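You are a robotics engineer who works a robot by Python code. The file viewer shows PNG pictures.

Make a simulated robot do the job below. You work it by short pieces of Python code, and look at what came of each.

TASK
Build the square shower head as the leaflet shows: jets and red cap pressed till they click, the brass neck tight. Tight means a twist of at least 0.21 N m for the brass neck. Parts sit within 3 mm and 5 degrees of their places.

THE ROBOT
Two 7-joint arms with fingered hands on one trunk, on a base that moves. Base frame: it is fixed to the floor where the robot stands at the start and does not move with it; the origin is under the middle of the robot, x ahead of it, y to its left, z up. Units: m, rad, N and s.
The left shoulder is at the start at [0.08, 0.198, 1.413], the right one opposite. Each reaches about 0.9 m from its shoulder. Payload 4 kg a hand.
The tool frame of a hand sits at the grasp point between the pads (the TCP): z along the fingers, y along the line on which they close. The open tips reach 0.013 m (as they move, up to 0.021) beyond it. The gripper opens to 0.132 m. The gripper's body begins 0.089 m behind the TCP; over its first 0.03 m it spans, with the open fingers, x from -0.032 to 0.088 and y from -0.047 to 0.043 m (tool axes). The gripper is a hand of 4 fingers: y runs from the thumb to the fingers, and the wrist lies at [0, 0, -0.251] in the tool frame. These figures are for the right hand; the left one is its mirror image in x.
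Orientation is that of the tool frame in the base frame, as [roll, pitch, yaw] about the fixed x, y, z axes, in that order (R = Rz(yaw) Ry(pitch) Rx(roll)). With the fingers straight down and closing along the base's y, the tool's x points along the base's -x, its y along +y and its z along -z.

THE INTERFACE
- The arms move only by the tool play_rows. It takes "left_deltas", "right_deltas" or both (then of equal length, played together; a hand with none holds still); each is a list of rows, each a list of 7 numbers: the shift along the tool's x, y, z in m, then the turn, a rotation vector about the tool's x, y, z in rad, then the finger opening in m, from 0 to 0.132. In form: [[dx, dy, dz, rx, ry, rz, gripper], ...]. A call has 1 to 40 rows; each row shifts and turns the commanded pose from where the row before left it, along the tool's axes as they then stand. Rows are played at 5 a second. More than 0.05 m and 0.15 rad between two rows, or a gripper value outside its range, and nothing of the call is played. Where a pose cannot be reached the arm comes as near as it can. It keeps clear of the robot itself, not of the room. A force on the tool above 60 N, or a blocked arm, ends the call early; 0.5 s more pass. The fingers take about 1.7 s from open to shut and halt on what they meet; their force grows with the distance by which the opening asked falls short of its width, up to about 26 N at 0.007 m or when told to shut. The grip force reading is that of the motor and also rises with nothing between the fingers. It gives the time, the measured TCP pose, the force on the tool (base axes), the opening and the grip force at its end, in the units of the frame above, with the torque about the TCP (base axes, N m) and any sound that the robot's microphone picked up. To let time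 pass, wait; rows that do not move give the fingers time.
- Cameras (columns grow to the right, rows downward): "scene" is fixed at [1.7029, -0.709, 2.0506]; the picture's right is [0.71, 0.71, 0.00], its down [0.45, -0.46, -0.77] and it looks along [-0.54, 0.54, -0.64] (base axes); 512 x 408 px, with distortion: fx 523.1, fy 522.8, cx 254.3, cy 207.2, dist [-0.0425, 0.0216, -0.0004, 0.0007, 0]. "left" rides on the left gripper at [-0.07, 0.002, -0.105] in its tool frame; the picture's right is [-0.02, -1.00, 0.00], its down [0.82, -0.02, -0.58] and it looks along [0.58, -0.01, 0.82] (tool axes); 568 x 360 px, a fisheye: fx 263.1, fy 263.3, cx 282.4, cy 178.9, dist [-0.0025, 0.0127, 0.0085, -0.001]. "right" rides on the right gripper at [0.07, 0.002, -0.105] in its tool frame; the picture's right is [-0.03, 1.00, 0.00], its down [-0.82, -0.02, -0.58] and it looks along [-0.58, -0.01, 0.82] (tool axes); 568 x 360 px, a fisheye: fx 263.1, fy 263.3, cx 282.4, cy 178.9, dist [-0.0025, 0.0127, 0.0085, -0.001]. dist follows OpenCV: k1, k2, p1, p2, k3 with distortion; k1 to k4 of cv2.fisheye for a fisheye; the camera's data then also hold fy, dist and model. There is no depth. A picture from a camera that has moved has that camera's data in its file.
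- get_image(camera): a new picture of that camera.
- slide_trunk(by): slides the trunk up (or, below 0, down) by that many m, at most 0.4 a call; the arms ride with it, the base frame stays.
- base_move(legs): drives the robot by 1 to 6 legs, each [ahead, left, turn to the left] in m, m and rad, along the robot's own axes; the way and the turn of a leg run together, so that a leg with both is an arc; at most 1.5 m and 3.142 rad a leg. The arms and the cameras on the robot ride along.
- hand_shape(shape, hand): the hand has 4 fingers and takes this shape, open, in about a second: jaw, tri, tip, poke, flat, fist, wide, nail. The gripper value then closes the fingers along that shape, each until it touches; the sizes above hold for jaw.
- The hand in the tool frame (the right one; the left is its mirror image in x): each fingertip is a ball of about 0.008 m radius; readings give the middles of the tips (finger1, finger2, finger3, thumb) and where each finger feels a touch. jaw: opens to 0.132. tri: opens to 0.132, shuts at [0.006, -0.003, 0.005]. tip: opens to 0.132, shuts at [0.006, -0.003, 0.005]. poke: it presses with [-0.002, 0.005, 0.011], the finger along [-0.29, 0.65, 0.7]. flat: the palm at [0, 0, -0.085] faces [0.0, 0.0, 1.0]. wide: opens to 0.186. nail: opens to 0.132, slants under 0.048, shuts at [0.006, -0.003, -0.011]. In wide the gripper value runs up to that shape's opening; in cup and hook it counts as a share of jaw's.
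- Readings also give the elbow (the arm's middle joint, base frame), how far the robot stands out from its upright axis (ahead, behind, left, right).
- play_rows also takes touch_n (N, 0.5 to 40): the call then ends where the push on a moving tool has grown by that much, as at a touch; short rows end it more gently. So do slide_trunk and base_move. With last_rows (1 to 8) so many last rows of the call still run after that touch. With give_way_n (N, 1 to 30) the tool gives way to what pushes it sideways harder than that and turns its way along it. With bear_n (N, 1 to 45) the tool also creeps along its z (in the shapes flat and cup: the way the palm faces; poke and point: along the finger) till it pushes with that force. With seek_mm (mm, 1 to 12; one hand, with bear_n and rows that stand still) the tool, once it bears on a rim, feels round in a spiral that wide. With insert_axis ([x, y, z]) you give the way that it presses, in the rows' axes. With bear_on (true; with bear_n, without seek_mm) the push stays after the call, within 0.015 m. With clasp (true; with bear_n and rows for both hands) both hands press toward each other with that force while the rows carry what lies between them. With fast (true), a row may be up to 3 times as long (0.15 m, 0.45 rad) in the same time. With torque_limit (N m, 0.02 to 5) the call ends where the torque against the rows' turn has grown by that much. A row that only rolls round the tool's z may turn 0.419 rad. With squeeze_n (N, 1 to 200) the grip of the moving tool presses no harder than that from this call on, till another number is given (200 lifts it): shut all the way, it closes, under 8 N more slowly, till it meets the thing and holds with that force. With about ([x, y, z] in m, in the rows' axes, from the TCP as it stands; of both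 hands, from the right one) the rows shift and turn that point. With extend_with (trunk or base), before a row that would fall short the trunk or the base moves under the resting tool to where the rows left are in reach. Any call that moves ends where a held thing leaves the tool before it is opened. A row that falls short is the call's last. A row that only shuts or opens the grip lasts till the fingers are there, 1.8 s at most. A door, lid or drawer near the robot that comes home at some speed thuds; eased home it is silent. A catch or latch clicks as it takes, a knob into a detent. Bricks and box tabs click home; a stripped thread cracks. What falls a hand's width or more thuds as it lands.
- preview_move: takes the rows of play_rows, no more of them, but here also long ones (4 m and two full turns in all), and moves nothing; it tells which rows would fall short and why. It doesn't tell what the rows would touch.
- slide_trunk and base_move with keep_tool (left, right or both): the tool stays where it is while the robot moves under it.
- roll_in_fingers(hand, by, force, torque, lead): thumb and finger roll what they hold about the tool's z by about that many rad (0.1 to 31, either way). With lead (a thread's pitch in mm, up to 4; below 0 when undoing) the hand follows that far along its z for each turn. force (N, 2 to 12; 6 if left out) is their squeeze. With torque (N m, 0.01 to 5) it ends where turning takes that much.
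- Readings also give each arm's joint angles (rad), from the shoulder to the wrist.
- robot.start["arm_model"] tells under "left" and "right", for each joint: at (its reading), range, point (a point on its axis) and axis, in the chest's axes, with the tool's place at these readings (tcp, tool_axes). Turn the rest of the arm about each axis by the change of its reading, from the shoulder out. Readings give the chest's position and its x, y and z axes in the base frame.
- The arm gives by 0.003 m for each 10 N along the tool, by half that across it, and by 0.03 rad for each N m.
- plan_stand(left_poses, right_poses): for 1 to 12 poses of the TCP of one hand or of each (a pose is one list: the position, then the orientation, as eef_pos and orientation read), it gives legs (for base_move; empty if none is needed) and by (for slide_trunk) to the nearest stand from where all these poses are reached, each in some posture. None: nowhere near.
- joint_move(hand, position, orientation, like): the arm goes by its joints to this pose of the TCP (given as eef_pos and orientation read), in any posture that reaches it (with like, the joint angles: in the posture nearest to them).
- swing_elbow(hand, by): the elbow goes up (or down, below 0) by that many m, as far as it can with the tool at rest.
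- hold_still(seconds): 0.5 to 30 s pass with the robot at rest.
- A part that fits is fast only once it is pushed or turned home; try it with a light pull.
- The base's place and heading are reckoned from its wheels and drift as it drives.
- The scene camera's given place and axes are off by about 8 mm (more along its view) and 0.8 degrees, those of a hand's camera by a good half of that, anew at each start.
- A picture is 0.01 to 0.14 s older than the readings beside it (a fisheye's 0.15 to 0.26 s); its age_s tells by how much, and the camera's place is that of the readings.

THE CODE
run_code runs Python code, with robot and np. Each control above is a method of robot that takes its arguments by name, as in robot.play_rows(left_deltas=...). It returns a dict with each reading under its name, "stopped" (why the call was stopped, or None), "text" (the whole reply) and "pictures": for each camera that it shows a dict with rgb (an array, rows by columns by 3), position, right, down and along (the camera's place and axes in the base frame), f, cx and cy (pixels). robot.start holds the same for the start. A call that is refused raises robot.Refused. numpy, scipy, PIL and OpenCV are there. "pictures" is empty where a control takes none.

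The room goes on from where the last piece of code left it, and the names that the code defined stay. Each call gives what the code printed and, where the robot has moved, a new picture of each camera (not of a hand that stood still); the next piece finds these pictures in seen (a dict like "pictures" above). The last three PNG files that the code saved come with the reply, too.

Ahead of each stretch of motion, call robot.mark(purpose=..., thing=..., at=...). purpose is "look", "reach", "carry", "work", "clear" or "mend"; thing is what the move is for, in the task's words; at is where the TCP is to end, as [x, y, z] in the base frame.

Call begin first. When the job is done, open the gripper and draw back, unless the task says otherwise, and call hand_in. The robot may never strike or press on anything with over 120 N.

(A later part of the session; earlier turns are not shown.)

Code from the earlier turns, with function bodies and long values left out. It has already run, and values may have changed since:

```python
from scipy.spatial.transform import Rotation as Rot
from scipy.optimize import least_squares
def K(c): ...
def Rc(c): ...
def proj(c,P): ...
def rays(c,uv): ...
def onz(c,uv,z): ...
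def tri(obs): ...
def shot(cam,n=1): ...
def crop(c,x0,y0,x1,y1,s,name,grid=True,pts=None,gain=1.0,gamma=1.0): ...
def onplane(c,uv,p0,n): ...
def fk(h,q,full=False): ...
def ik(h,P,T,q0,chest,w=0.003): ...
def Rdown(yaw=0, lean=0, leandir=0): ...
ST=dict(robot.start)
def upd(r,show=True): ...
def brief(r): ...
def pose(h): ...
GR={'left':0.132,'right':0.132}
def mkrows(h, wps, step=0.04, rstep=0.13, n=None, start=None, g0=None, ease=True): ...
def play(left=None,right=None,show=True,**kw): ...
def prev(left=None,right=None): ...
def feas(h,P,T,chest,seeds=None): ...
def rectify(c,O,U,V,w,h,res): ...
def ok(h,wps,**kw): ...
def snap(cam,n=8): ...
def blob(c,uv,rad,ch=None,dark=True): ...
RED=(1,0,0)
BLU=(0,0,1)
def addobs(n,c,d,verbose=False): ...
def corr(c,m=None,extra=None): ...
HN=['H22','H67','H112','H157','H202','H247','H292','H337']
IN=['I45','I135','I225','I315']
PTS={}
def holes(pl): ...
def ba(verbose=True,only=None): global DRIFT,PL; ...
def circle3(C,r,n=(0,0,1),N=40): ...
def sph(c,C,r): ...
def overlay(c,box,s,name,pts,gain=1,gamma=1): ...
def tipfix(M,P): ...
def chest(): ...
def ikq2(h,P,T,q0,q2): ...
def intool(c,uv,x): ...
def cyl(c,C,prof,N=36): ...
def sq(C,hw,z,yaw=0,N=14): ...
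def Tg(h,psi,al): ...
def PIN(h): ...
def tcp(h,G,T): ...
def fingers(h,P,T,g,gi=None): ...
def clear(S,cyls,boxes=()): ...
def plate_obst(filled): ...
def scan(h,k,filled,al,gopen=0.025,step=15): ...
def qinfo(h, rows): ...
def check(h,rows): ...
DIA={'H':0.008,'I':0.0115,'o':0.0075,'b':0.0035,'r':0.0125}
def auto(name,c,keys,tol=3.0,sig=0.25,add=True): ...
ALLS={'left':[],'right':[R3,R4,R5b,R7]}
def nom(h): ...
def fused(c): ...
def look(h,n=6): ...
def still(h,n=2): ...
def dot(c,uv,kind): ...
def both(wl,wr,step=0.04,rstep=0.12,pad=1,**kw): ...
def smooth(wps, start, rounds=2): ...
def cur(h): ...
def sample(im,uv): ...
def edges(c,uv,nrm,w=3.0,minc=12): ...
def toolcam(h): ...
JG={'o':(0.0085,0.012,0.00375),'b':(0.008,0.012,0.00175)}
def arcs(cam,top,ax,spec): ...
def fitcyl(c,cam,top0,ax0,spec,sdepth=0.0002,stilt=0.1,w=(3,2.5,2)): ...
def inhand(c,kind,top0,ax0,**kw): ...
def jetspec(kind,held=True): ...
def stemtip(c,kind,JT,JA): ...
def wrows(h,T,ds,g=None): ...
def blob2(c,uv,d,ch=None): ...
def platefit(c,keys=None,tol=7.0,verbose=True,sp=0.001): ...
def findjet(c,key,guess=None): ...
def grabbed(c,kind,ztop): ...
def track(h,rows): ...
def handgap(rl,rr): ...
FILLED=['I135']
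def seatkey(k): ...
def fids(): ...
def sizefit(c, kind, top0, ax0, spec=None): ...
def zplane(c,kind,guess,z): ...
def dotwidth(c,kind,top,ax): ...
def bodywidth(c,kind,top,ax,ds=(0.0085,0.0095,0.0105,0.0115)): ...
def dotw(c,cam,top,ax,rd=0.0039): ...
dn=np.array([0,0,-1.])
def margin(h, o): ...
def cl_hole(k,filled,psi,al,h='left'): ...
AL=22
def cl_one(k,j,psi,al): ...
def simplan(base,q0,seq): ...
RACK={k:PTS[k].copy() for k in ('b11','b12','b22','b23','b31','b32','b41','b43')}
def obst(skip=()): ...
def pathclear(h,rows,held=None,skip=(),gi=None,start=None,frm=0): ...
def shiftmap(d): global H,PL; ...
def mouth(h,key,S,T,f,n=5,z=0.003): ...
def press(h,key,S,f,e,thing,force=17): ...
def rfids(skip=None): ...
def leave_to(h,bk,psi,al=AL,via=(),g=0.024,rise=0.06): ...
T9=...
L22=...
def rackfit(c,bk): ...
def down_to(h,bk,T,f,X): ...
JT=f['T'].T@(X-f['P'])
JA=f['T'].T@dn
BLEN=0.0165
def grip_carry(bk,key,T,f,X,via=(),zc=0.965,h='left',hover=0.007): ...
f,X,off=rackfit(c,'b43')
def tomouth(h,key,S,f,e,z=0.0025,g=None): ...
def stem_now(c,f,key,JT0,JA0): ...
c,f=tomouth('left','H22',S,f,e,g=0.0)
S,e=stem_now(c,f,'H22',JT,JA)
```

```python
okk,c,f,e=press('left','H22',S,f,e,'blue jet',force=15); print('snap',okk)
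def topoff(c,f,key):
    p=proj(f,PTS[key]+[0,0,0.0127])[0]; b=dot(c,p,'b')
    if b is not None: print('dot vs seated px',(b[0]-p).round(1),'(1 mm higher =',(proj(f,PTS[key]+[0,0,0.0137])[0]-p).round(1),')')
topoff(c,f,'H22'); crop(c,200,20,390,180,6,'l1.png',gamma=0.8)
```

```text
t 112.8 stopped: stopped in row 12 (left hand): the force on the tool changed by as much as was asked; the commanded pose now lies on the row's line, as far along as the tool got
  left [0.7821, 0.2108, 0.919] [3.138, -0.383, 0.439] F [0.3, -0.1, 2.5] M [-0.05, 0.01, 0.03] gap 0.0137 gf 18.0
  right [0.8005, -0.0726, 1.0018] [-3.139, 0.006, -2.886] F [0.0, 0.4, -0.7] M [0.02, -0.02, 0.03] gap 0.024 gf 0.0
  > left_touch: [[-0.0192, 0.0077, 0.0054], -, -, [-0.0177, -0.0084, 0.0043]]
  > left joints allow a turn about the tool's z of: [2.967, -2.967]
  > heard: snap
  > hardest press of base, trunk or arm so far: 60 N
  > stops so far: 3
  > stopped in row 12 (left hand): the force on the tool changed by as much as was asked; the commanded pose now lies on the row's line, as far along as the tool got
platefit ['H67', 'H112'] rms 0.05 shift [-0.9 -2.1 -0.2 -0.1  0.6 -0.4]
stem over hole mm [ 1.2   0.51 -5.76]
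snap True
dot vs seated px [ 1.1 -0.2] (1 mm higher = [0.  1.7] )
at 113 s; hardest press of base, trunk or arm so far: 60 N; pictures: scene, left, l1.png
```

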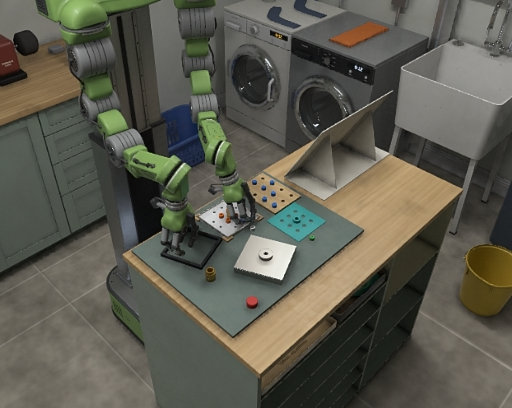

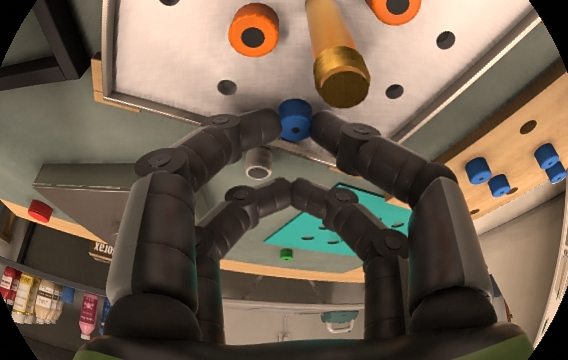

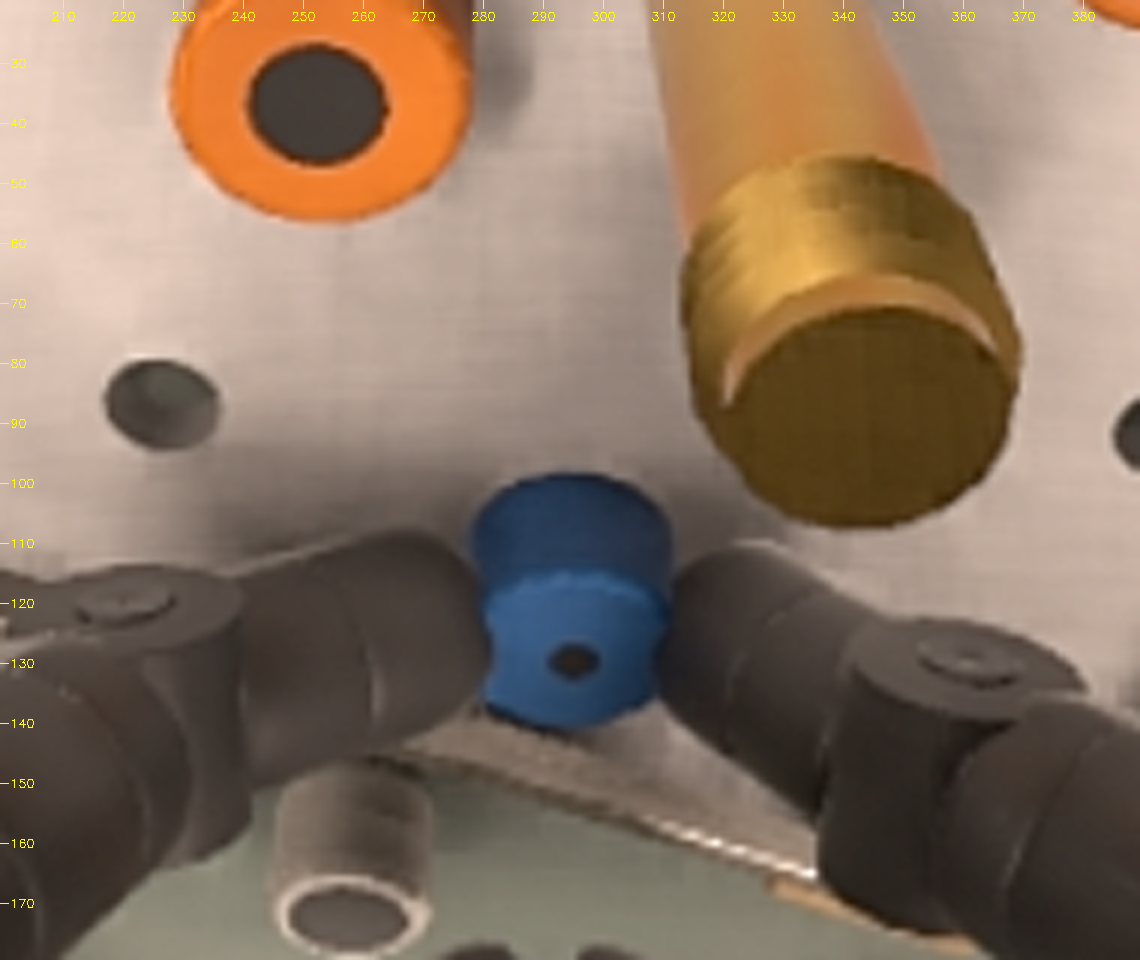

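```python
FILLED.append('H22')
def fids():
    for k in FILLED: PTS[seatkey(k)]=PTS[k]+[0,0,0.0123 if k[0]=='I' else 0.0127]
    return [seatkey(k) if k in FILLED else k for k in HN+IN]
DIA['o']=0.0077
def polyc(uv):
    x,y=uv.T; x2,y2=np.roll(x,-1),np.roll(y,-1); cr=x*y2-x2*y; A=cr.sum()/2
    return np.array([((x+x2)*cr).sum(),((y+y2)*cr).sum()])/(6*A),2*np.sqrt(abs(A)/np.pi),np.ptp(uv,axis=0).max()
def platefit(c,keys=None,tol=7.5,verbose=True,sp=0.0012):
    f=fused(c); got={}
    for k in keys or HN+IN:
        P=PTS[k]; uv=proj(f,P)[0]
        if not(3<uv[0]<565 and 3<uv[1]<357): continue
        cen,ex,d=polyc(proj(f,circle3(P,DIA[k[0]]/2)))
        b=blob2(c,cen,d,{'o':RED,'b':BLU}.get(k[0]))
        if b is None and k[0]=='b':
            for du in ((4,0),(-4,0),(0,4),(0,-4)):
                b=blob2(c,cen+du,d,BLU)
                if b is not None and 0.85<b[1]/ex<1.2: break
        if b is None: continue
        if np.linalg.norm(b[0]-cen)<tol and 0.86<b[1]/ex<1.16: got[k]=b[0]-(cen-uv)
    def solve(ks):
        X=np.array([PTS[k] for k in ks]); U=np.array([got[k] for k in ks])
        def g(x): return np.r_[((proj(corr(f,np.zeros(6),x),X)-U)/0.15).ravel(),x[:3]/sp,x[3:]/0.002]
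        r=least_squares(g,np.zeros(6),x_scale=1e-3,loss='soft_l1'); return r.x,np.linalg.norm(r.fun[:-6].reshape(-1,2),axis=1)*0.15
    ks=list(got); x,res=solve(ks)
    while len(ks)>3 and res.max()>0.8:
        ks.pop(int(np.argmax(res))); x,res=solve(ks)
    if verbose: print('platefit',ks,'rms',round(np.sqrt(np.mean(res**2)/2),2),'shift',(x*1000).round(1))
    f2=corr(f,np.zeros(6),x); f2['P']=f['P']+x[:3]; f2['T']=Rot.from_rotvec(x[3:]).as_matrix()@f['T']; f2['got']=got
    return f2
f=platefit(c,fids()); print((f['P']+f['T']@S-PTS['H22'])*1000); topoff(c,f,'H22')
def goto_jet(bk,psi,via=(),rise=0.045):
    rl,T=leave_to('left',bk,psi,via=via,rise=rise); pc=pathclear('left',rl,frm=4); print('path clearance',pc,'max y %.3f'%max(fingers('left',*a)[0][:,1].max() for a in track('left',rl)))
    if pc[0]<2 or not check('left',rl): raise RuntimeError('path')
    robot.mark(purpose='reach',thing='blue jet',at=tcp('left',PTS[bk],T).tolist())
    r=play(left=rl,show=False); print('stopped',r['stopped'],[l for l in r['text'].split('\n') if 'heard' in l or 'leant' in l])
    c=look('left'); f,X,off=rackfit(c,bk)
    if np.hypot(*off[:2])>0.005: raise RuntimeError('jet off')
    c,f,X,off=down_to('left',bk,T,f,X); crop(c,220,60,390,200,4,'l0.png'); return T,c,f,X,off
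T,c,f,X,off=goto_jet('b41',210)
```

```text
platefit ['bH22', 'H67', 'H112'] rms 0.13 shift [-1.  -2.6  0.2  0.4  1.  -1. ]
[ 1.05664314 -0.01590032 -5.32564565]
dot vs seated px [ 0.1 -0. ] (1 mm higher = [0.  1.6] )
path clearance (np.float64(12.0), 'b41', 8) max y 0.378
11 rows; every row is in reach | q end [-0.24 -0.33  0.92  1.23  0.33 -1.86 -0.23] min q2 -0.34 max|q6| 1.98 err 0.0000
stopped None []
platefit ['b22', 'b23', 'b31', 'b32', 'r33', 'b41'] rms 0.12 shift [ 0.7 -2.9  0.1 -2.2  2.3 -1.1]
b41 top from pinch [  1.4   1.4 -15.1] body rel % [4.3 6.2 5.6 5.1]
F [0.4, -0.7, -0.3] None
platefit ['b22', 'b23', 'b32', 'r33', 'b41'] rms 0.17 shift [ 0.4 -2.8 -1.1 -1.7  3.6 -1. ]
b41 top from pinch [0.8 0.2 2.2] body rel % [ 1.3 -0.2  4.9  4.7]
at 117 s; hardest press of base, trunk or arm so far: 60 N; pictures: scene, left, l0.png
```

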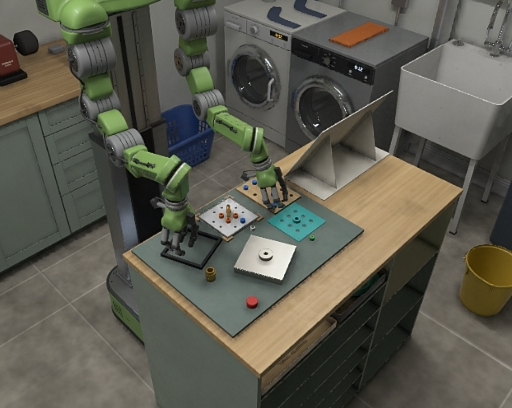

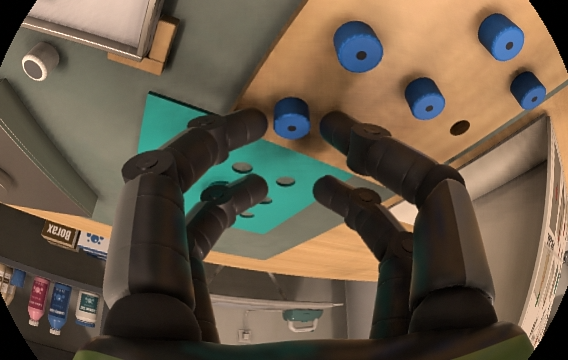

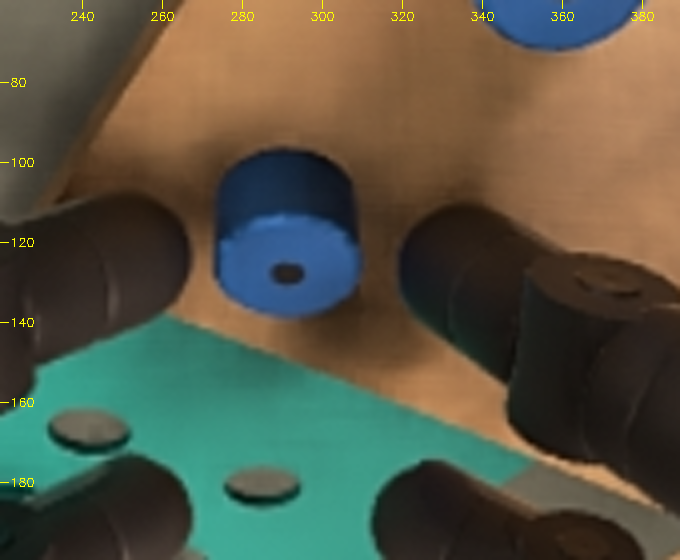

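```python
def grip_carry(bk,key,T,f,X,c0,via=(),zc=0.965,h='left',hover=0.005,ff=None):
    JT=f['T'].T@(X-f['P']); JA=f['T'].T@dn
    cam=toolcam(h); JT=JT-(JT-cam['position'])/np.linalg.norm(JT-cam['position'])*0.0008; S=JT+JA*BLEN
    P0=f['P']; Pend=PTS[key]+[0,0,hover]-T@S+(0 if ff is None else np.array(ff)); top=lambda P:np.r_[P[:2],zc]; s0=(P0+[0,0,0.008],f['T'])
    w=smooth([(top(P0),T,0.005)]+[(np.r_[v,zc],T,0.005) for v in via]+[(top(Pend),T,0.005),(Pend,T,0.005)],(*s0,0.005))
    rows=wrows(h,f['T'],[(0,0,0.008)],0.005)+mkrows(h,w,step=0.03,start=s0,g0=0.005)+[[0]*6+[0.005]]*2
    pc=pathclear(h,rows,S,skip=(bk,),frm=1,start=(f['P'],f['T'])); print('path clearance',pc)
    if pc[0]<2.5 or not check(h,rows): raise RuntimeError('path')
    r=play(**{h:[[0]*6+[0.005]]*3},squeeze_n=18,show=False); print('grip',r[h+'_finger_gap'],r[h+'_grip_force'],r.get(h+'_touch'))
    if not(r[h+'_grip_force']>5 and 0.007<r[h+'_finger_gap']<0.017): raise RuntimeError('grip')
    robot.mark(purpose='carry',thing='blue jet',at=(PTS[key]-[0,0,0.004]-T@S).tolist())
    r=play(**{h:rows},show=False); print('stopped',r['stopped'],'grip',r[h+'_finger_gap'],r[h+'_grip_force'],'F',r[h+'_contact_force']); RACK.pop(bk)
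    c=look(h); f=platefit(c,fids()); S,e=stem_now(c,f,key,JT,JA)
    crop(c,200,20,390,180,5,'l1.png',gamma=0.8,pts=np.vstack([proj(f,[PTS[k] for k in fids()]),proj(f,f['P']+f['T']@S)]))
    return c,f,e,S,JT,JA
c,f,e,S,JT,JA=grip_carry('b41','H202',T,f,X,c,zc=0.985,ff=(0.001,0,0))
```

```text
path clearance (np.float64(5.7), 'stud', 10)
14 rows; every row is in reach | q end [-0.82 -0.49  1.04  1.21  0.3  -2.04  0.4 ] min q2 -0.54 max|q6| 2.20 err 0.0000
grip 0.0106 17.8 [[-0.0185, 0.0095, 0.0056], None, None, [-0.018, -0.0077, 0.0051]]
stopped None grip 0.0105 18.3 F [0.3, -0.5, -0.4]
platefit ['H337', 'oI135', 'oI315'] rms 0.05 shift [ 0.  -1.3 -0.7  0.3 -0.1  0.1]
in hand [-16.78  -0.13   2.48] tilt [0.2 0.1 0.1] rms 0.18 stem over hole mm [1.99 2.04 4.23]
at 122 s; hardest press of base, trunk or arm so far: 60 N; pictures: scene, left, l1.png
```

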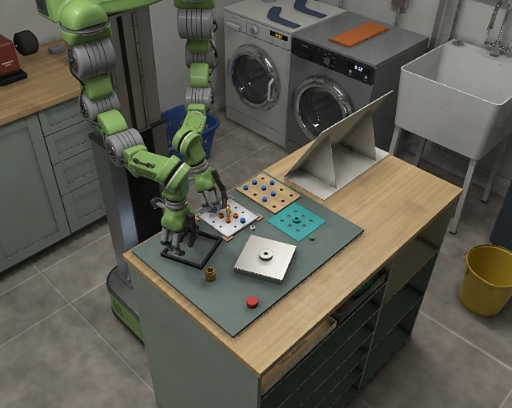

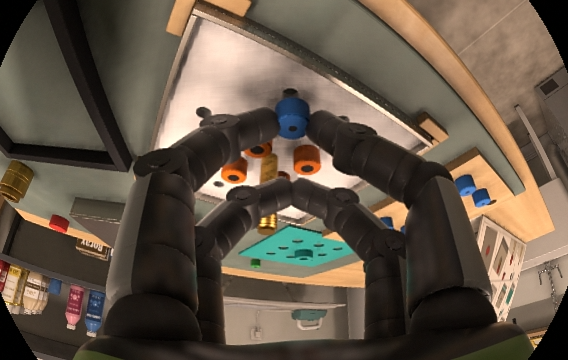

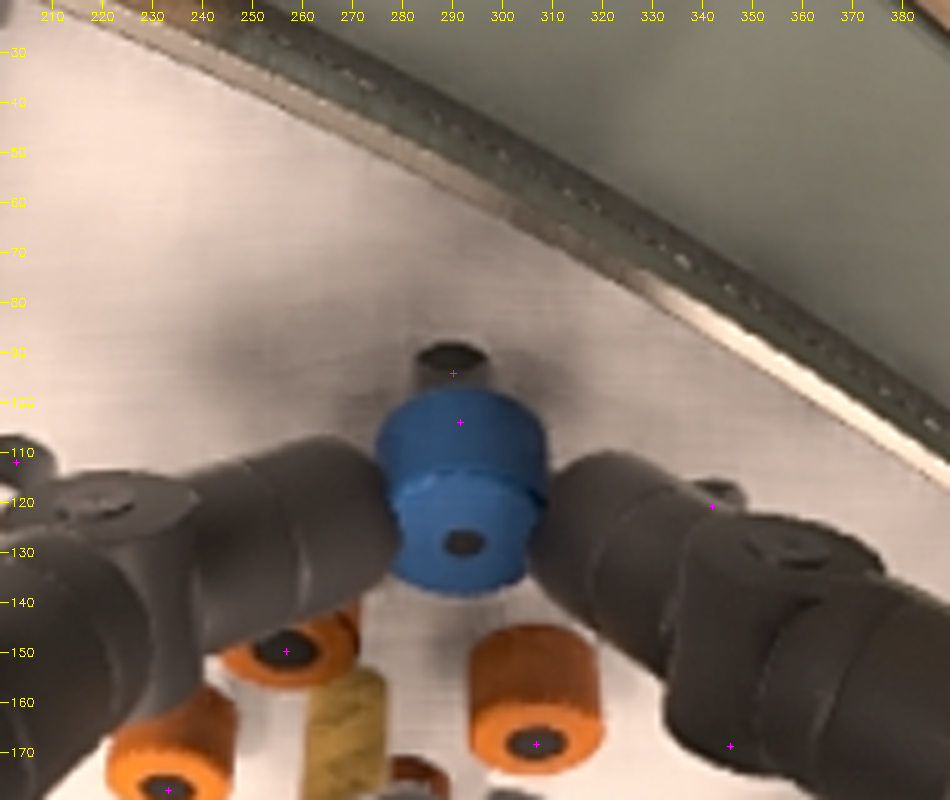

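```python
def edgefit(c,f,keys,verbose=True,sp=0.0012):
    f0=fused(c); x=np.r_[f['P']-f0['P'],Rot.from_matrix(f['T']@f0['T'].T).as_rotvec()]; im=c['f32']; N=28
    rad={'H':0.0041,'I':0.0058,'o':0.00385,'b':0.0019,'r':0.0062}
    for w in (2.5,2.0):
        cam=corr(f0,np.zeros(6),x); X=[];U=[];Nn=[];kk=[];ctr=[]
        for k in keys:
            C=circle3(PTS[k],rad[k[0]],N=N); uv=proj(cam,C); cen=proj(cam,PTS[k])[0]
            t=np.roll(uv,-1,0)-np.roll(uv,1,0); n=np.c_[t[:,1],-t[:,0]]; n/=np.linalg.norm(n,axis=1)[:,None]; n*=np.sign(((uv-cen)*n).sum(1))[:,None]
            ins=(uv[:,0]>5)&(uv[:,0]<562)&(uv[:,1]>5)&(uv[:,1]<354)
            if not ins.any(): continue
            ww=min(w,max(1.3,0.35*np.ptp(uv,axis=0).min()))
            o=sample(im,(uv+n*(ww+0.5))[:,None])[:,0]; i_=sample(im,(uv-n*ww)[:,None])[:,0]
            if k[0] in 'HI': good=(o.mean(1)>i_.mean(1)*1.35+8)&(o.mean(1)>75)&(o[:,2]>0.62*o[:,0])&(o[:,2]<1.1*o[:,0])&(i_[:,2]<1.25*i_[:,0]+3)&(i_[:,0]<1.5*i_[:,2]+5)
            elif k[0]=='o': good=(o[:,0]>1.8*o[:,2]+15)&(o[:,0]>i_[:,0]*1.6)
            elif k[0]=='b': good=(o[:,2]>1.5*o[:,0]+8)&(o[:,2]>i_[:,2]*1.5)
            else: good=(o[:,0]>1.3*o[:,2]+10)&(o.mean(1)>i_.mean(1)*1.35)
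            off,okk=edges(c,uv,n,ww); m=good&okk&ins
            if m.sum()<6: continue
            X.append(C[m]);U.append((uv+off[:,None]*n)[m]);Nn.append(n[m]);kk+=[k]*m.sum(); ctr.append(np.tile(PTS[k],(m.sum(),1)))
        X=np.vstack(X);U=np.vstack(U);Nn=np.vstack(Nn);ctr=np.vstack(ctr); cls=np.array(['HIobr'.index(k[0]) for k in kk])
        def g(y):
            d=((proj(corr(f0,np.zeros(6),y[:6]),ctr+(X-ctr)*(1+y[6:][cls])[:,None])-U)*Nn).sum(1)
            return np.r_[d/0.4,y[:3]/sp,y[3:6]/0.002,y[6:]/0.03]
        r=least_squares(g,np.r_[x,np.zeros(5)],x_scale=[1e-3]*6+[0.01]*5,loss='cauchy'); x=r.x[:6]
    if verbose: print('edgefit',{k:kk.count(k) for k in dict.fromkeys(kk)},'med',round(np.median(np.abs(r.fun[:len(X)]))*0.4,2),'shift',(x*1000).round(1),'size',r.x[6:].round(3))
    f2=corr(f0,np.zeros(6),x); f2['P']=f0['P']+x[:3]; f2['T']=Rot.from_rotvec(x[3:]).as_matrix()@f0['T']; f2['got']=f['got']; return f2
_pf=platefit
def platefit(c,keys=None,verbose=True,**kw):
    f=_pf(c,keys,verbose=False,**kw); return edgefit(c,f,keys,verbose)
f=platefit(c,fids()); S,e=stem_now(c,f,'H202',JT,JA)
```

```text
edgefit {'H67': 8, 'H112': 8, 'H157': 12, 'H202': 17, 'H247': 22, 'H337': 28, 'oI135': 28, 'oI225': 20, 'oI315': 28} med 0.13 shift [-0.3 -1.5 -0.5  0.1  0.4 -0.5] size [ 0.023  0.    -0.023  0.     0.   ]
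in hand [-16.78  -0.13   2.48] tilt [0.2 0.1 0.1] rms 0.18 stem over hole mm [1.62 1.91 4.49]
at 122 s; hardest press of base, trunk or arm so far: 60 N; pictures: none, as the robot has not moved
```

```python
def seat(key,S,f,e,JT,JA,h='left'):
    if np.hypot(e[0],e[1])>0.0012:
        rows=wrows(h,f['T'],[(-e[0],-e[1],-max(e[2]-0.0025,0))])+still(h,2)
        play(**{h:rows},show=False); c=look(h); f=platefit(c,fids()); S,e=stem_now(c,f,key,JT,JA)
    if np.hypot(e[0],e[1])>0.0015: raise RuntimeError('aim')
    n=int(np.ceil((e[2]+0.004+0.0095)/0.0015))
    rows=wrows(h,f['T'],[(-e[0]*0.8,-e[1]*0.8,-0.0005)]+[(0,0,-0.0015)]*n)
    robot.mark(purpose='work',thing='blue jet',at=(PTS[key]-[0,0,0.004]-f['T']@S).tolist())
    r=play(**{h:rows},touch_n=15,show=False); print(r['stopped'],'| F',r[h+'_contact_force'],r.get(h+'_touch'),r[h+'_grip_force'],[l for l in r['text'].split('\n') if 'heard' in l or 'leant' in l])
    c=look(h); f=platefit(c,[k for k in fids() if k!=key]); e=f['P']+f['T']@S-PTS[key]; print('stem over hole mm',(e*1000).round(2)); topoff(c,f,key)
    crop(c,200,20,390,180,5,'l1.png',gamma=0.8)
    okk='snap' in r['text']
    if okk: FILLED.append(key)
    return okk,c,f,e
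okk,c,f,e=seat('H202',S,f,e,JT,JA); print('snap',okk)
```

```text
edgefit {'H112': 12, 'H247': 15, 'H337': 28, 'oI135': 23, 'oI225': 28, 'oI315': 22} med 0.11 shift [-0.7 -1.8 -0.7 -1.  -0.1 -1. ] size [ 0.02  -0.    -0.023  0.     0.   ]
in hand [-16.78  -0.12   2.48] tilt [-0.1  0.2 -0.1] rms 0.28 stem over hole mm [-1.12 -1.12  3.16]
Traceback (most recent call last):
  File "code84", line 16, in <module>
    okk,c,f,e=seat('H202',S,f,e,JT,JA); print('snap',okk)
              ~~~~^^^^^^^^^^^^^^^^^^^^
  File "code84", line 6, in seat
    if np.hypot(e[0],e[1])>0.0015: raise RuntimeError('aim')
                                   ^^^^^^^^^^^^^^^^^^^^^^^^^
RuntimeError: aim
at 123 s; hardest press of base, trunk or arm so far: 60 N; pictures: scene
```

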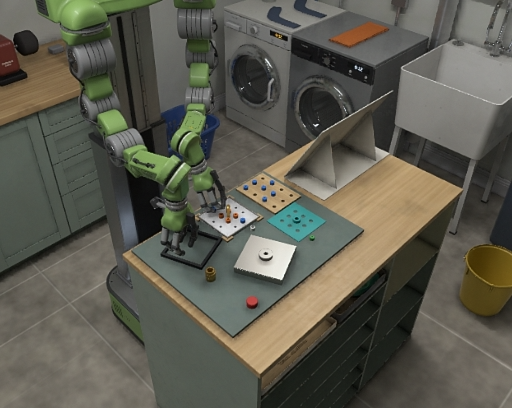

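```python
print(ALLS['left'][-2]['P'],ALLS['left'][-1]['P'],ALLS['left'][-2]['position'],ALLS['left'][-1]['position'],ST['left_joint angles'],ST['chest position'])
c=ALLS['left'][-1]; f=platefit(c,fids()); S,e=stem_now(c,f,'H202',JT,JA)
crop(c,200,40,390,200,6,'l1.png',gamma=0.8,pts=np.vstack([proj(f,[PTS[k] for k in fids()]),proj(f,f['P']+f['T']@S),proj(f,circle3(PTS['H202'],0.0041,N=12))]))
```

```text
[0.6795 0.1806 0.9293] [0.6764 0.1777 0.9278] [0.589  0.1255 0.9992] [0.5873 0.1231 0.9983] [-0.827, -0.485, 1.049, 1.197, 0.302, -2.046, 0.426] [0.2778, 0.1907, 1.41]
edgefit {'H112': 12, 'H247': 15, 'H337': 28, 'oI135': 23, 'oI225': 28, 'oI315': 22} med 0.11 shift [-0.7 -1.8 -0.7 -1.  -0.1 -1. ] size [ 0.02  -0.    -0.023  0.     0.   ]
in hand [-16.78  -0.12   2.48] tilt [-0.1  0.2 -0.1] rms 0.28 stem over hole mm [-1.12 -1.12  3.16]
at 123 s; hardest press of base, trunk or arm so far: 60 N; pictures: l1.png
```

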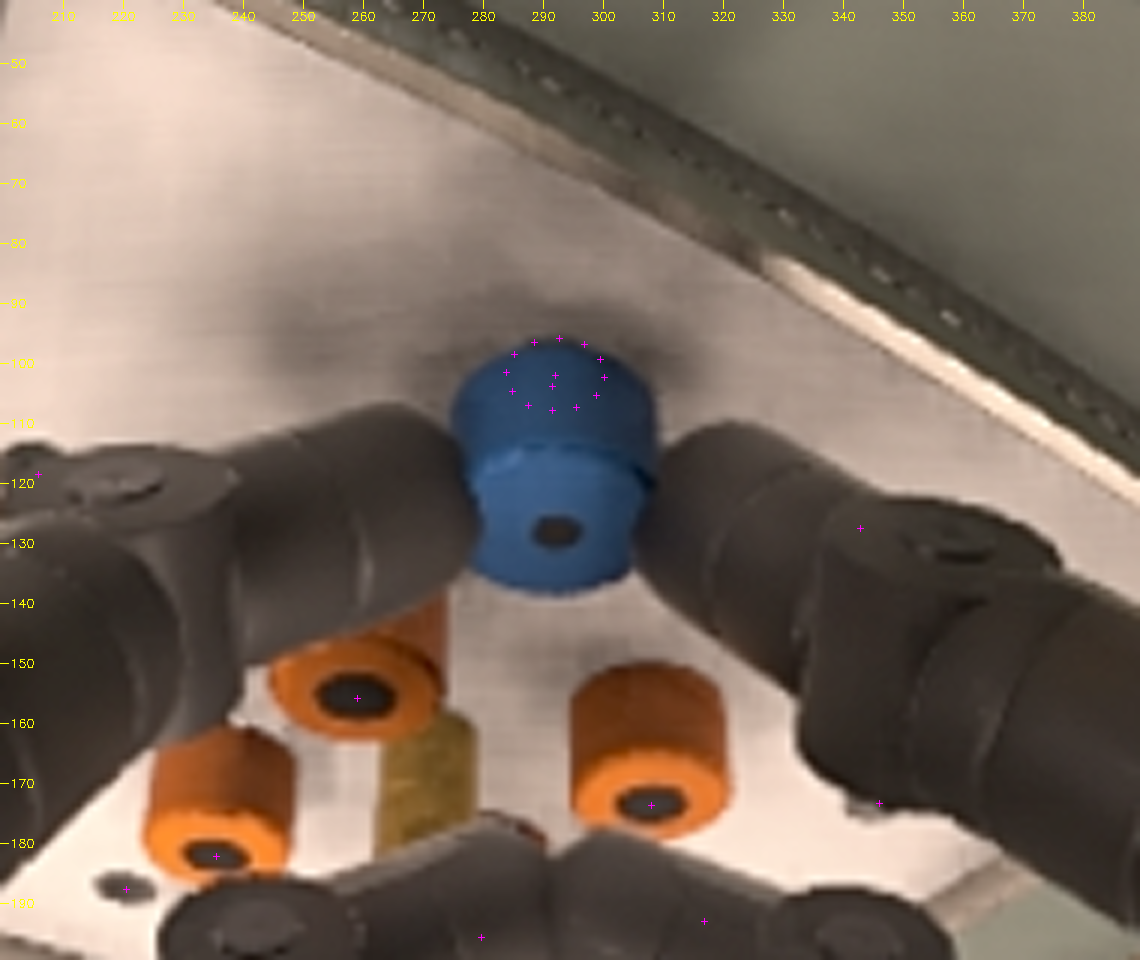

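```python
def seat(key,S,f,e,JT,JA,h='left',lim=0.002):
    if np.hypot(e[0],e[1])>lim:
        rows=wrows(h,f['T'],[(-e[0]*0.85,-e[1]*0.85,-max(e[2]-0.0025,0))])+still(h,2)
        play(**{h:rows},show=False); c=look(h); f=platefit(c,fids()); S,e=stem_now(c,f,key,JT,JA)
    if np.hypot(e[0],e[1])>0.002: raise RuntimeError('aim')
    n=int(np.ceil((e[2]+0.004+0.0095)/0.0015))
    rows=wrows(h,f['T'],[(-e[0]*0.75,-e[1]*0.75,-0.0005)]+[(0,0,-0.0015)]*n)
    robot.mark(purpose='work',thing='blue jet',at=(PTS[key]-[0,0,0.004]-f['T']@S).tolist())
    r=play(**{h:rows},touch_n=15,show=False); print(r['stopped'],'| F',r[h+'_contact_force'],r.get(h+'_touch'),r[h+'_grip_force'],[l for l in r['text'].split('\n') if 'heard' in l or 'leant' in l])
    okk='snap' in r['text']
    if okk: FILLED.append(key)
    c=look(h); crop(c,200,20,390,180,5,'l1.png',gamma=0.8)
    f=platefit(c,[k for k in fids() if key not in k]); e=f['P']+f['T']@S-PTS[key]; print('stem over hole mm',(e*1000).round(2)); topoff(c,f,key)
    return okk,c,f,e
okk,c,f,e=seat('H202',S,f,e,JT,JA); print('snap',okk)
```

```text
stopped in row 12 (left hand): the force on the tool changed by as much as was asked; the commanded pose now lies on the row's line, as far along as the tool got | F [0.6, 1.7, 2.3] [[-0.0177, 0.0093, 0.0049], None, None, [-0.0178, -0.0078, 0.0049]] 18.2 ['heard: snap']
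edgefit {'H112': 28, 'H247': 9, 'H337': 22, 'oI135': 7, 'oI225': 28, 'oI315': 9} med 0.1 shift [-1.3 -0.8  0.1 -0.5  0.7 -3.8] size [ 0.025  0.    -0.011  0.     0.   ]
stem over hole mm [ 0.55 -0.26 -4.67]
dot vs seated px [-0.2 -0.5] (1 mm higher = [0.  1.7] )
snap True
at 126 s; hardest press of base, trunk or arm so far: 60 N; pictures: scene, left, l1.png
```

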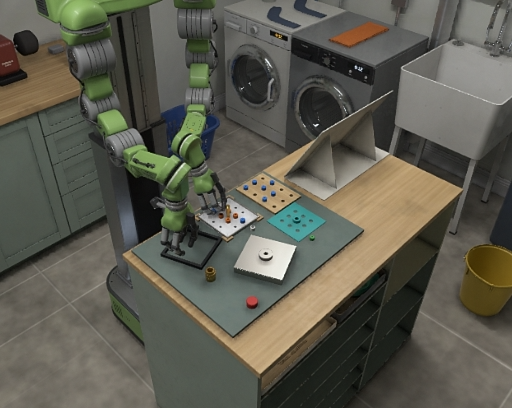

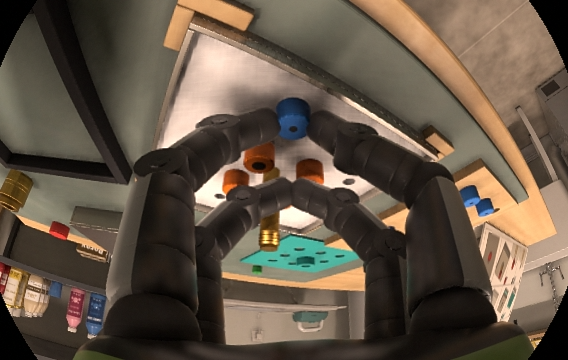

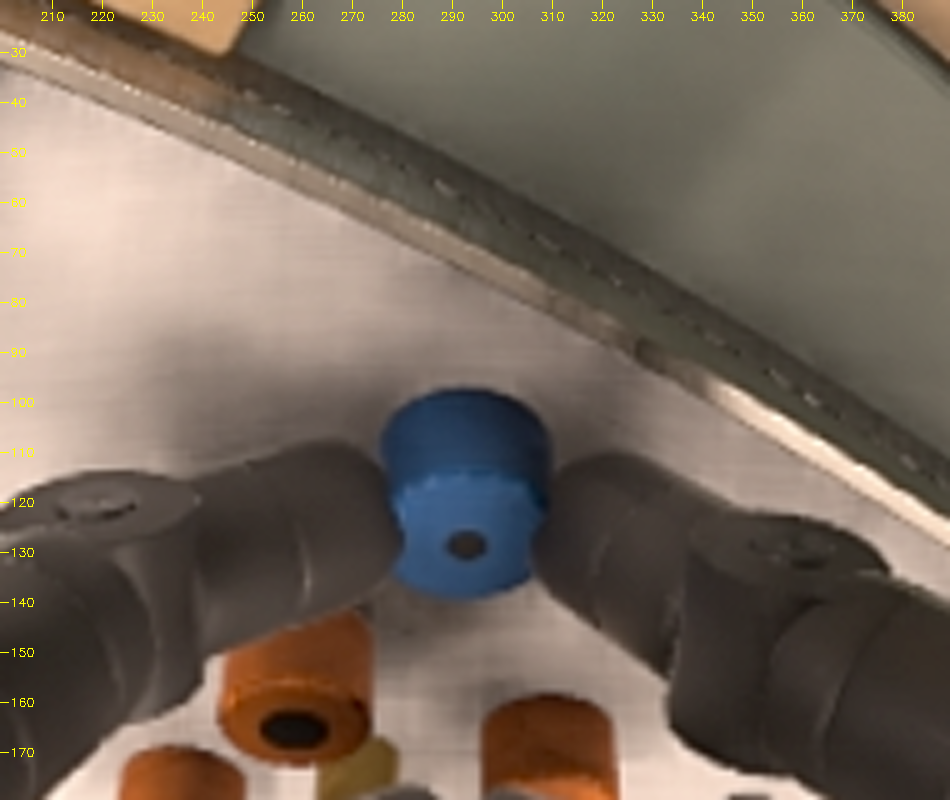

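```python
def goto_jet(bk,psi,via=(),rise=0.045,right=None):
    rl,T=leave_to('left',bk,psi,via=via,rise=rise); pc=pathclear('left',rl,frm=4); print('path clearance',pc,'max y %.3f'%max(fingers('left',*a)[0][:,1].max() for a in track('left',rl)))
    if pc[0]<2 or not check('left',rl): raise RuntimeError('path')
    rr=None
    if right is not None:
        rr=mkrows('right',right,n=len(rl)-5); rr=[[0]*6+[GR['right']]]*2+rr+[[0]*6+[rr[-1][6]]]*3
        if not check('right',rr): raise RuntimeError('right')
    robot.mark(purpose='reach',thing='blue jet',at=tcp('left',PTS[bk],T).tolist())
    r=play(left=rl,right=rr,show=False); print('stopped',r['stopped'],[l for l in r['text'].split('\n') if 'heard' in l or 'leant' in l])
    c=look('left'); f,X,off=rackfit(c,bk)
    if np.hypot(*off[:2])>0.006: raise RuntimeError('jet off')
    c,f,X,off=down_to('left',bk,T,f,X); crop(c,220,60,390,200,4,'l0.png'); return T,c,f,X,off
T,c,f,X,off=goto_jet('b32',240,rise=0.07,via=[((0.70,0.25,0.985),Tg('left',222,AL),0.024)],right=[((0.82,-0.16,1.0),None,None)])
```

```text
path clearance (np.float64(4.5), 'stud', 4) max y 0.417
15 rows; every row is in reach | q end [-0.22 -0.46  1.05  1.2   0.32 -2.05  0.33] min q2 -0.57 max|q6| 2.25 err 0.0000
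15 rows; every row is in reach | q end [0.31 0.15 0.88 0.87 2.22 2.42 0.07] min q2 -0.04 max|q6| 2.52 err 0.0000
stopped None []
edgefit {'b12': 28, 'r13': 28, 'b22': 28, 'b23': 27, 'b31': 28, 'b32': 28, 'r33': 16, 'r41': 28, 'r42': 6, 'r43': 28} med 0.14 shift [ 0.3 -2.6 -0.5 -3.   1.1 -0.7] size [ 0.    -0.    -0.     0.001  0.073]
b32 top from pinch [  0.6   3.9 -15.8] body rel % [2.5 3.9 5.5 4.9]
F [-0.1, 1.1, 0.9] None
edgefit {'b12': 28, 'r13': 28, 'b22': 28, 'b31': 28, 'b32': 28, 'r33': 28, 'r41': 28, 'r43': 18} med 0.14 shift [ 0.3 -2.2 -1.5 -3.2  0.5 -0.4] size [0.    0.    0.    0.011 0.075]
b32 top from pinch [ 0.  -0.7  2.2] body rel % [7.6 5.8 5.  5.4]
at 131 s; hardest press of base, trunk or arm so far: 60 N; pictures: scene, right, left, l0.png
```

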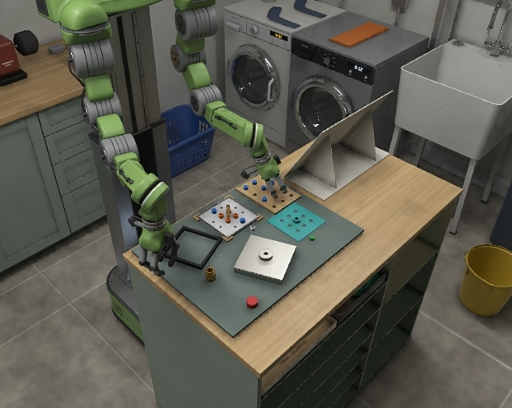

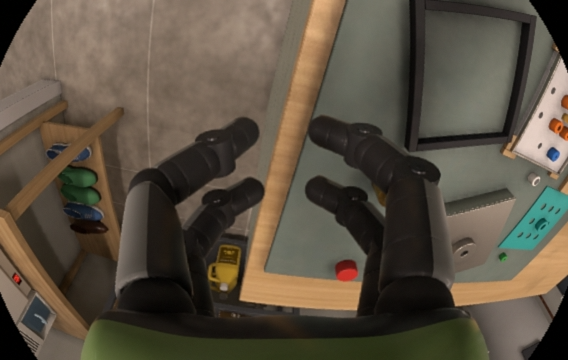

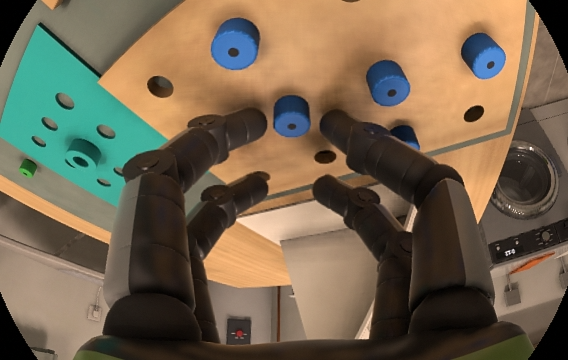

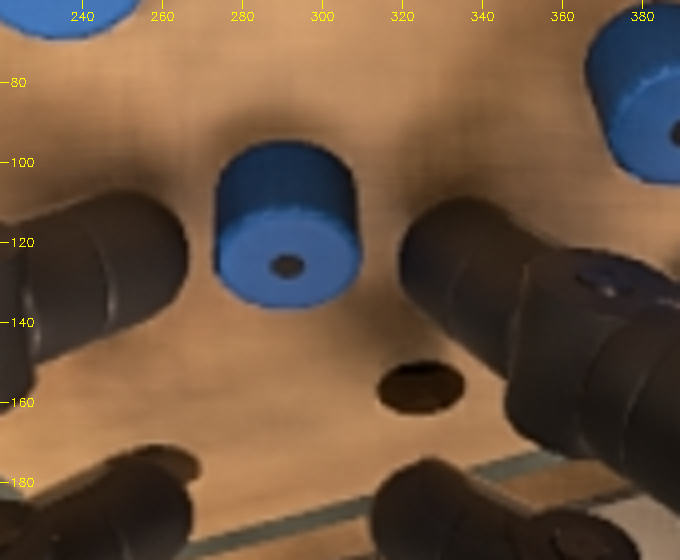

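```python
c,f,e,S,JT,JA=grip_carry('b32','H247',T,f,X,c,zc=0.99,ff=(0,-0.0005,0))
if np.hypot(e[0],e[1])<0.004:
    okk,c,f,e=seat('H247',S,f,e,JT,JA); print('snap',okk)
```

```text
path clearance (np.float64(5.8), 'stud', 12)
16 rows; every row is in reach | q end [-0.81 -0.15  1.07  0.74  0.4  -2.2   1.01] min q2 -0.52 max|q6| 2.39 err 0.0000
grip 0.0114 7.7 [[-0.019, 0.0099, 0.0053], None, None, [-0.0192, -0.0083, 0.006]]
stopped None grip 0.0113 8.3 F [0.9, 0.3, 0.3]
edgefit {'H112': 11, 'H247': 15, 'H337': 16, 'oI135': 26, 'oI225': 28, 'oI315': 28} med 0.13 shift [-0.9 -2.1 -0.   0.5  0.  -4.3] size [ 0.035  0.    -0.013  0.     0.   ]
in hand [-17.65  -0.08   1.76] tilt [-0.5  1.1 -0.2] rms 0.18 stem over hole mm [-1.45  1.9   3.3 ]
edgefit {'H112': 12, 'H247': 8, 'H337': 20, 'oI135': 22, 'oI225': 28, 'oI315': 28} med 0.09 shift [-1.7 -0.9 -0.6 -0.1 -0.5 -5. ] size [ 0.049  0.    -0.009  0.     0.   ]
in hand [-17.71  -0.06   1.78] tilt [-0.5  0.6 -0.2] rms 0.23 stem over hole mm [0.05 0.53 2.99]
stopped in row 12 (left hand): the force on the tool changed by as much as was asked; the commanded pose now lies on the row's line, as far along as the tool got | F [-0.9, 0.8, 2.8] [[-0.0188, 0.0087, 0.0056], None, None, [-0.0187, -0.0091, 0.0064]] 17.8 ['heard: snap']
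edgefit {'H112': 9, 'H337': 28, 'oI225': 28} med 0.1 shift [-1.  -2.2 -0.7 -1.2  2.6 -2.2] size [ 0.048  0.    -0.007  0.     0.   ]
stem over hole mm [-0.15 -0.51 -4.35]
dot vs seated px [-0.2 -0.4] (1 mm higher = [0.  1.6] )
snap True
at 140 s; hardest press of base, trunk or arm so far: 60 N; pictures: scene, left, l1.png
```

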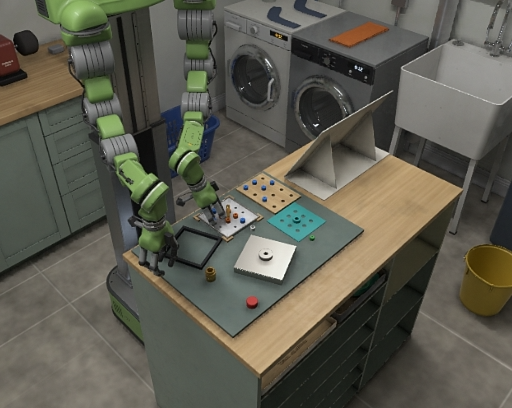

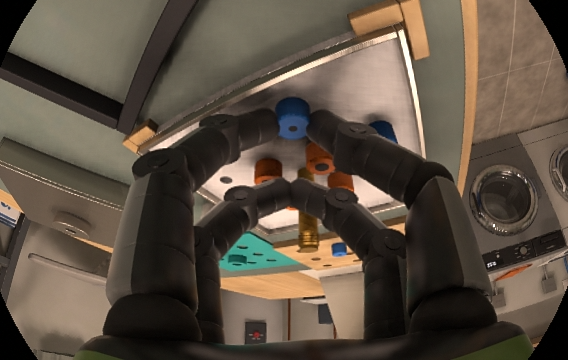

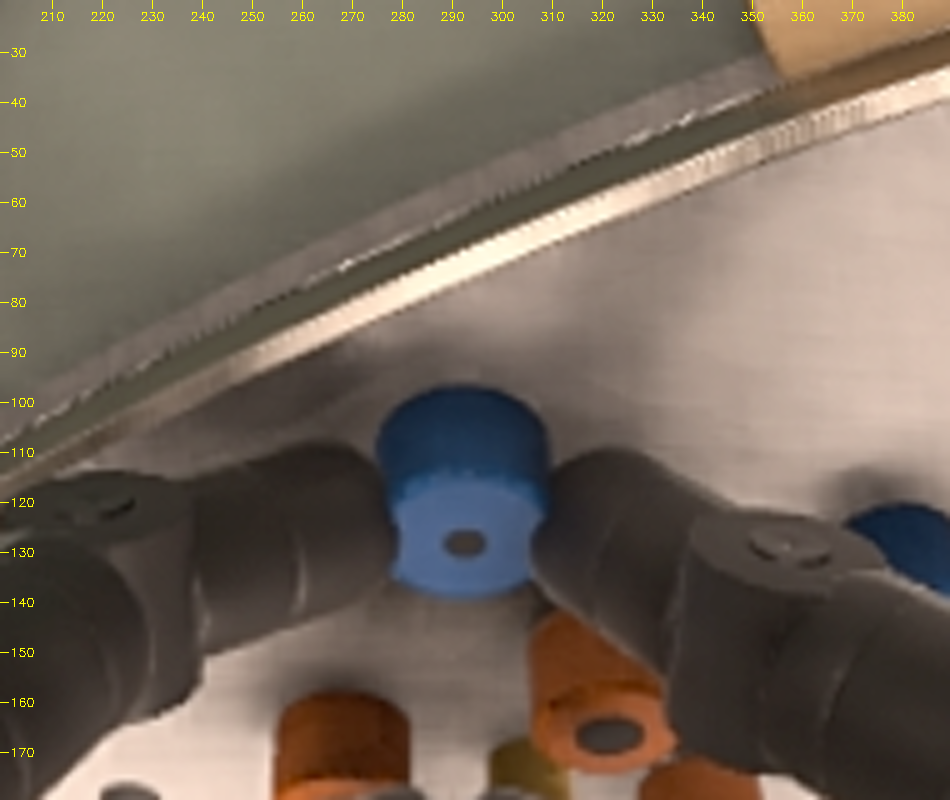

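```python
d=np.array([-0.0004,0.0024,0])
for k in PTS:
    if k[0] in 'rb' and k[1].isdigit(): PTS[k]=PTS[k]+d
for k in RACK: RACK[k]=RACK[k]+d
T,c,f,X,off=goto_jet('b31',270,rise=0.072,via=[((0.72,0.24,0.988),Tg('left',255,AL),0.024)])
if np.hypot(*off[:2])<0.0018 and 0.001<off[2]<0.0032:
    c,f,e,S,JT,JA=grip_carry('b31','H67',T,f,X,c,zc=0.96,ff=(0.001,0.001,0))
    if np.hypot(e[0],e[1])<0.004:
        okk,c,f,e=seat('H67',S,f,e,JT,JA); print('snap',okk)
```

```text
path clearance (np.float64(5.0), 'stud', 4) max y 0.369
14 rows; every row is in reach | q end [-0.32 -0.33  1.21  0.82  0.46 -2.28  1.09] min q2 -0.36 max|q6| 2.44 err 0.0000
stopped None []
edgefit {'b11': 28, 'r21': 28, 'b31': 28, 'r32': 28, 'r33': 28, 'r41': 28, 'r43': 28} med 0.1 shift [ 0.5  1.  -0.4 -2.6  3.1  1.3] size [ 0.    -0.    -0.    -0.017  0.073]
b31 top from pinch [  0.1  -0.8 -14. ] body rel % [7.4 7.8 5.3 5.4]
F [0.5, 0.3, -0.4] None
edgefit {'b11': 28, 'r13': 17, 'r21': 25, 'b22': 28, 'b31': 28, 'r32': 28, 'r33': 28, 'r41': 20, 'r42': 12} med 0.11 shift [ 0.6  0.8 -0.1 -3.7  2.8  1.6] size [ 0.     0.     0.    -0.01   0.069]
b31 top from pinch [-0.2  1.7  1.4] body rel % [6.1 6.3 5.9 4.9]
path clearance (np.float64(13.0), 'rim', 6)
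9 rows; every row is in reach | q end [-0.54 -0.18  1.18  0.63  0.5  -2.3   1.34] min q2 -0.34 max|q6| 2.39 err 0.0000
grip 0.0114 18.5 [[-0.0178, 0.0089, 0.0051], None, None, [-0.0172, -0.0076, 0.0057]]
stopped None grip 0.0113 18.5 F [0.4, 0.5, -0.1]
edgefit {'bH22': 28, 'H67': 15, 'H112': 28, 'H157': 28, 'bH202': 18, 'oI45': 28, 'oI135': 9} med 0.11 shift [-0.2 -1.3 -0.2 -3.9 -1.5 -5.3] size [ 0.075 -0.     0.014 -0.001  0.   ]
in hand [-15.3   -0.25   3.18] tilt [ 2.1 -0.9  0.8] rms 0.39 stem over hole mm [ 0.99 -0.27  6.95]
stopped in row 14 (left hand): the force on the tool changed by as much as was asked; the commanded pose now lies on the row's line, as far along as the tool got | F [0.0, 1.9, 3.2] [[-0.0171, 0.0074, 0.0042], None, None, [-0.0174, -0.0078, 0.0051]] 17.8 ['heard: snap']
edgefit {'bH22': 28, 'H157': 28, 'bH202': 28, 'oI45': 28, 'oI135': 9} med 0.12 shift [-0.  -0.7 -0.3 -8.6 -1.5 -4.1] size [ 0.076 -0.     0.019  0.01   0.   ]
stem over hole mm [ 0.42 -0.47 -4.68]
dot vs seated px [-0.2 -0.7] (1 mm higher = [0.  1.6] )
snap True
at 152 s; hardest press of base, trunk or arm so far: 60 N; pictures: scene, left, l0.png, l1.png
```

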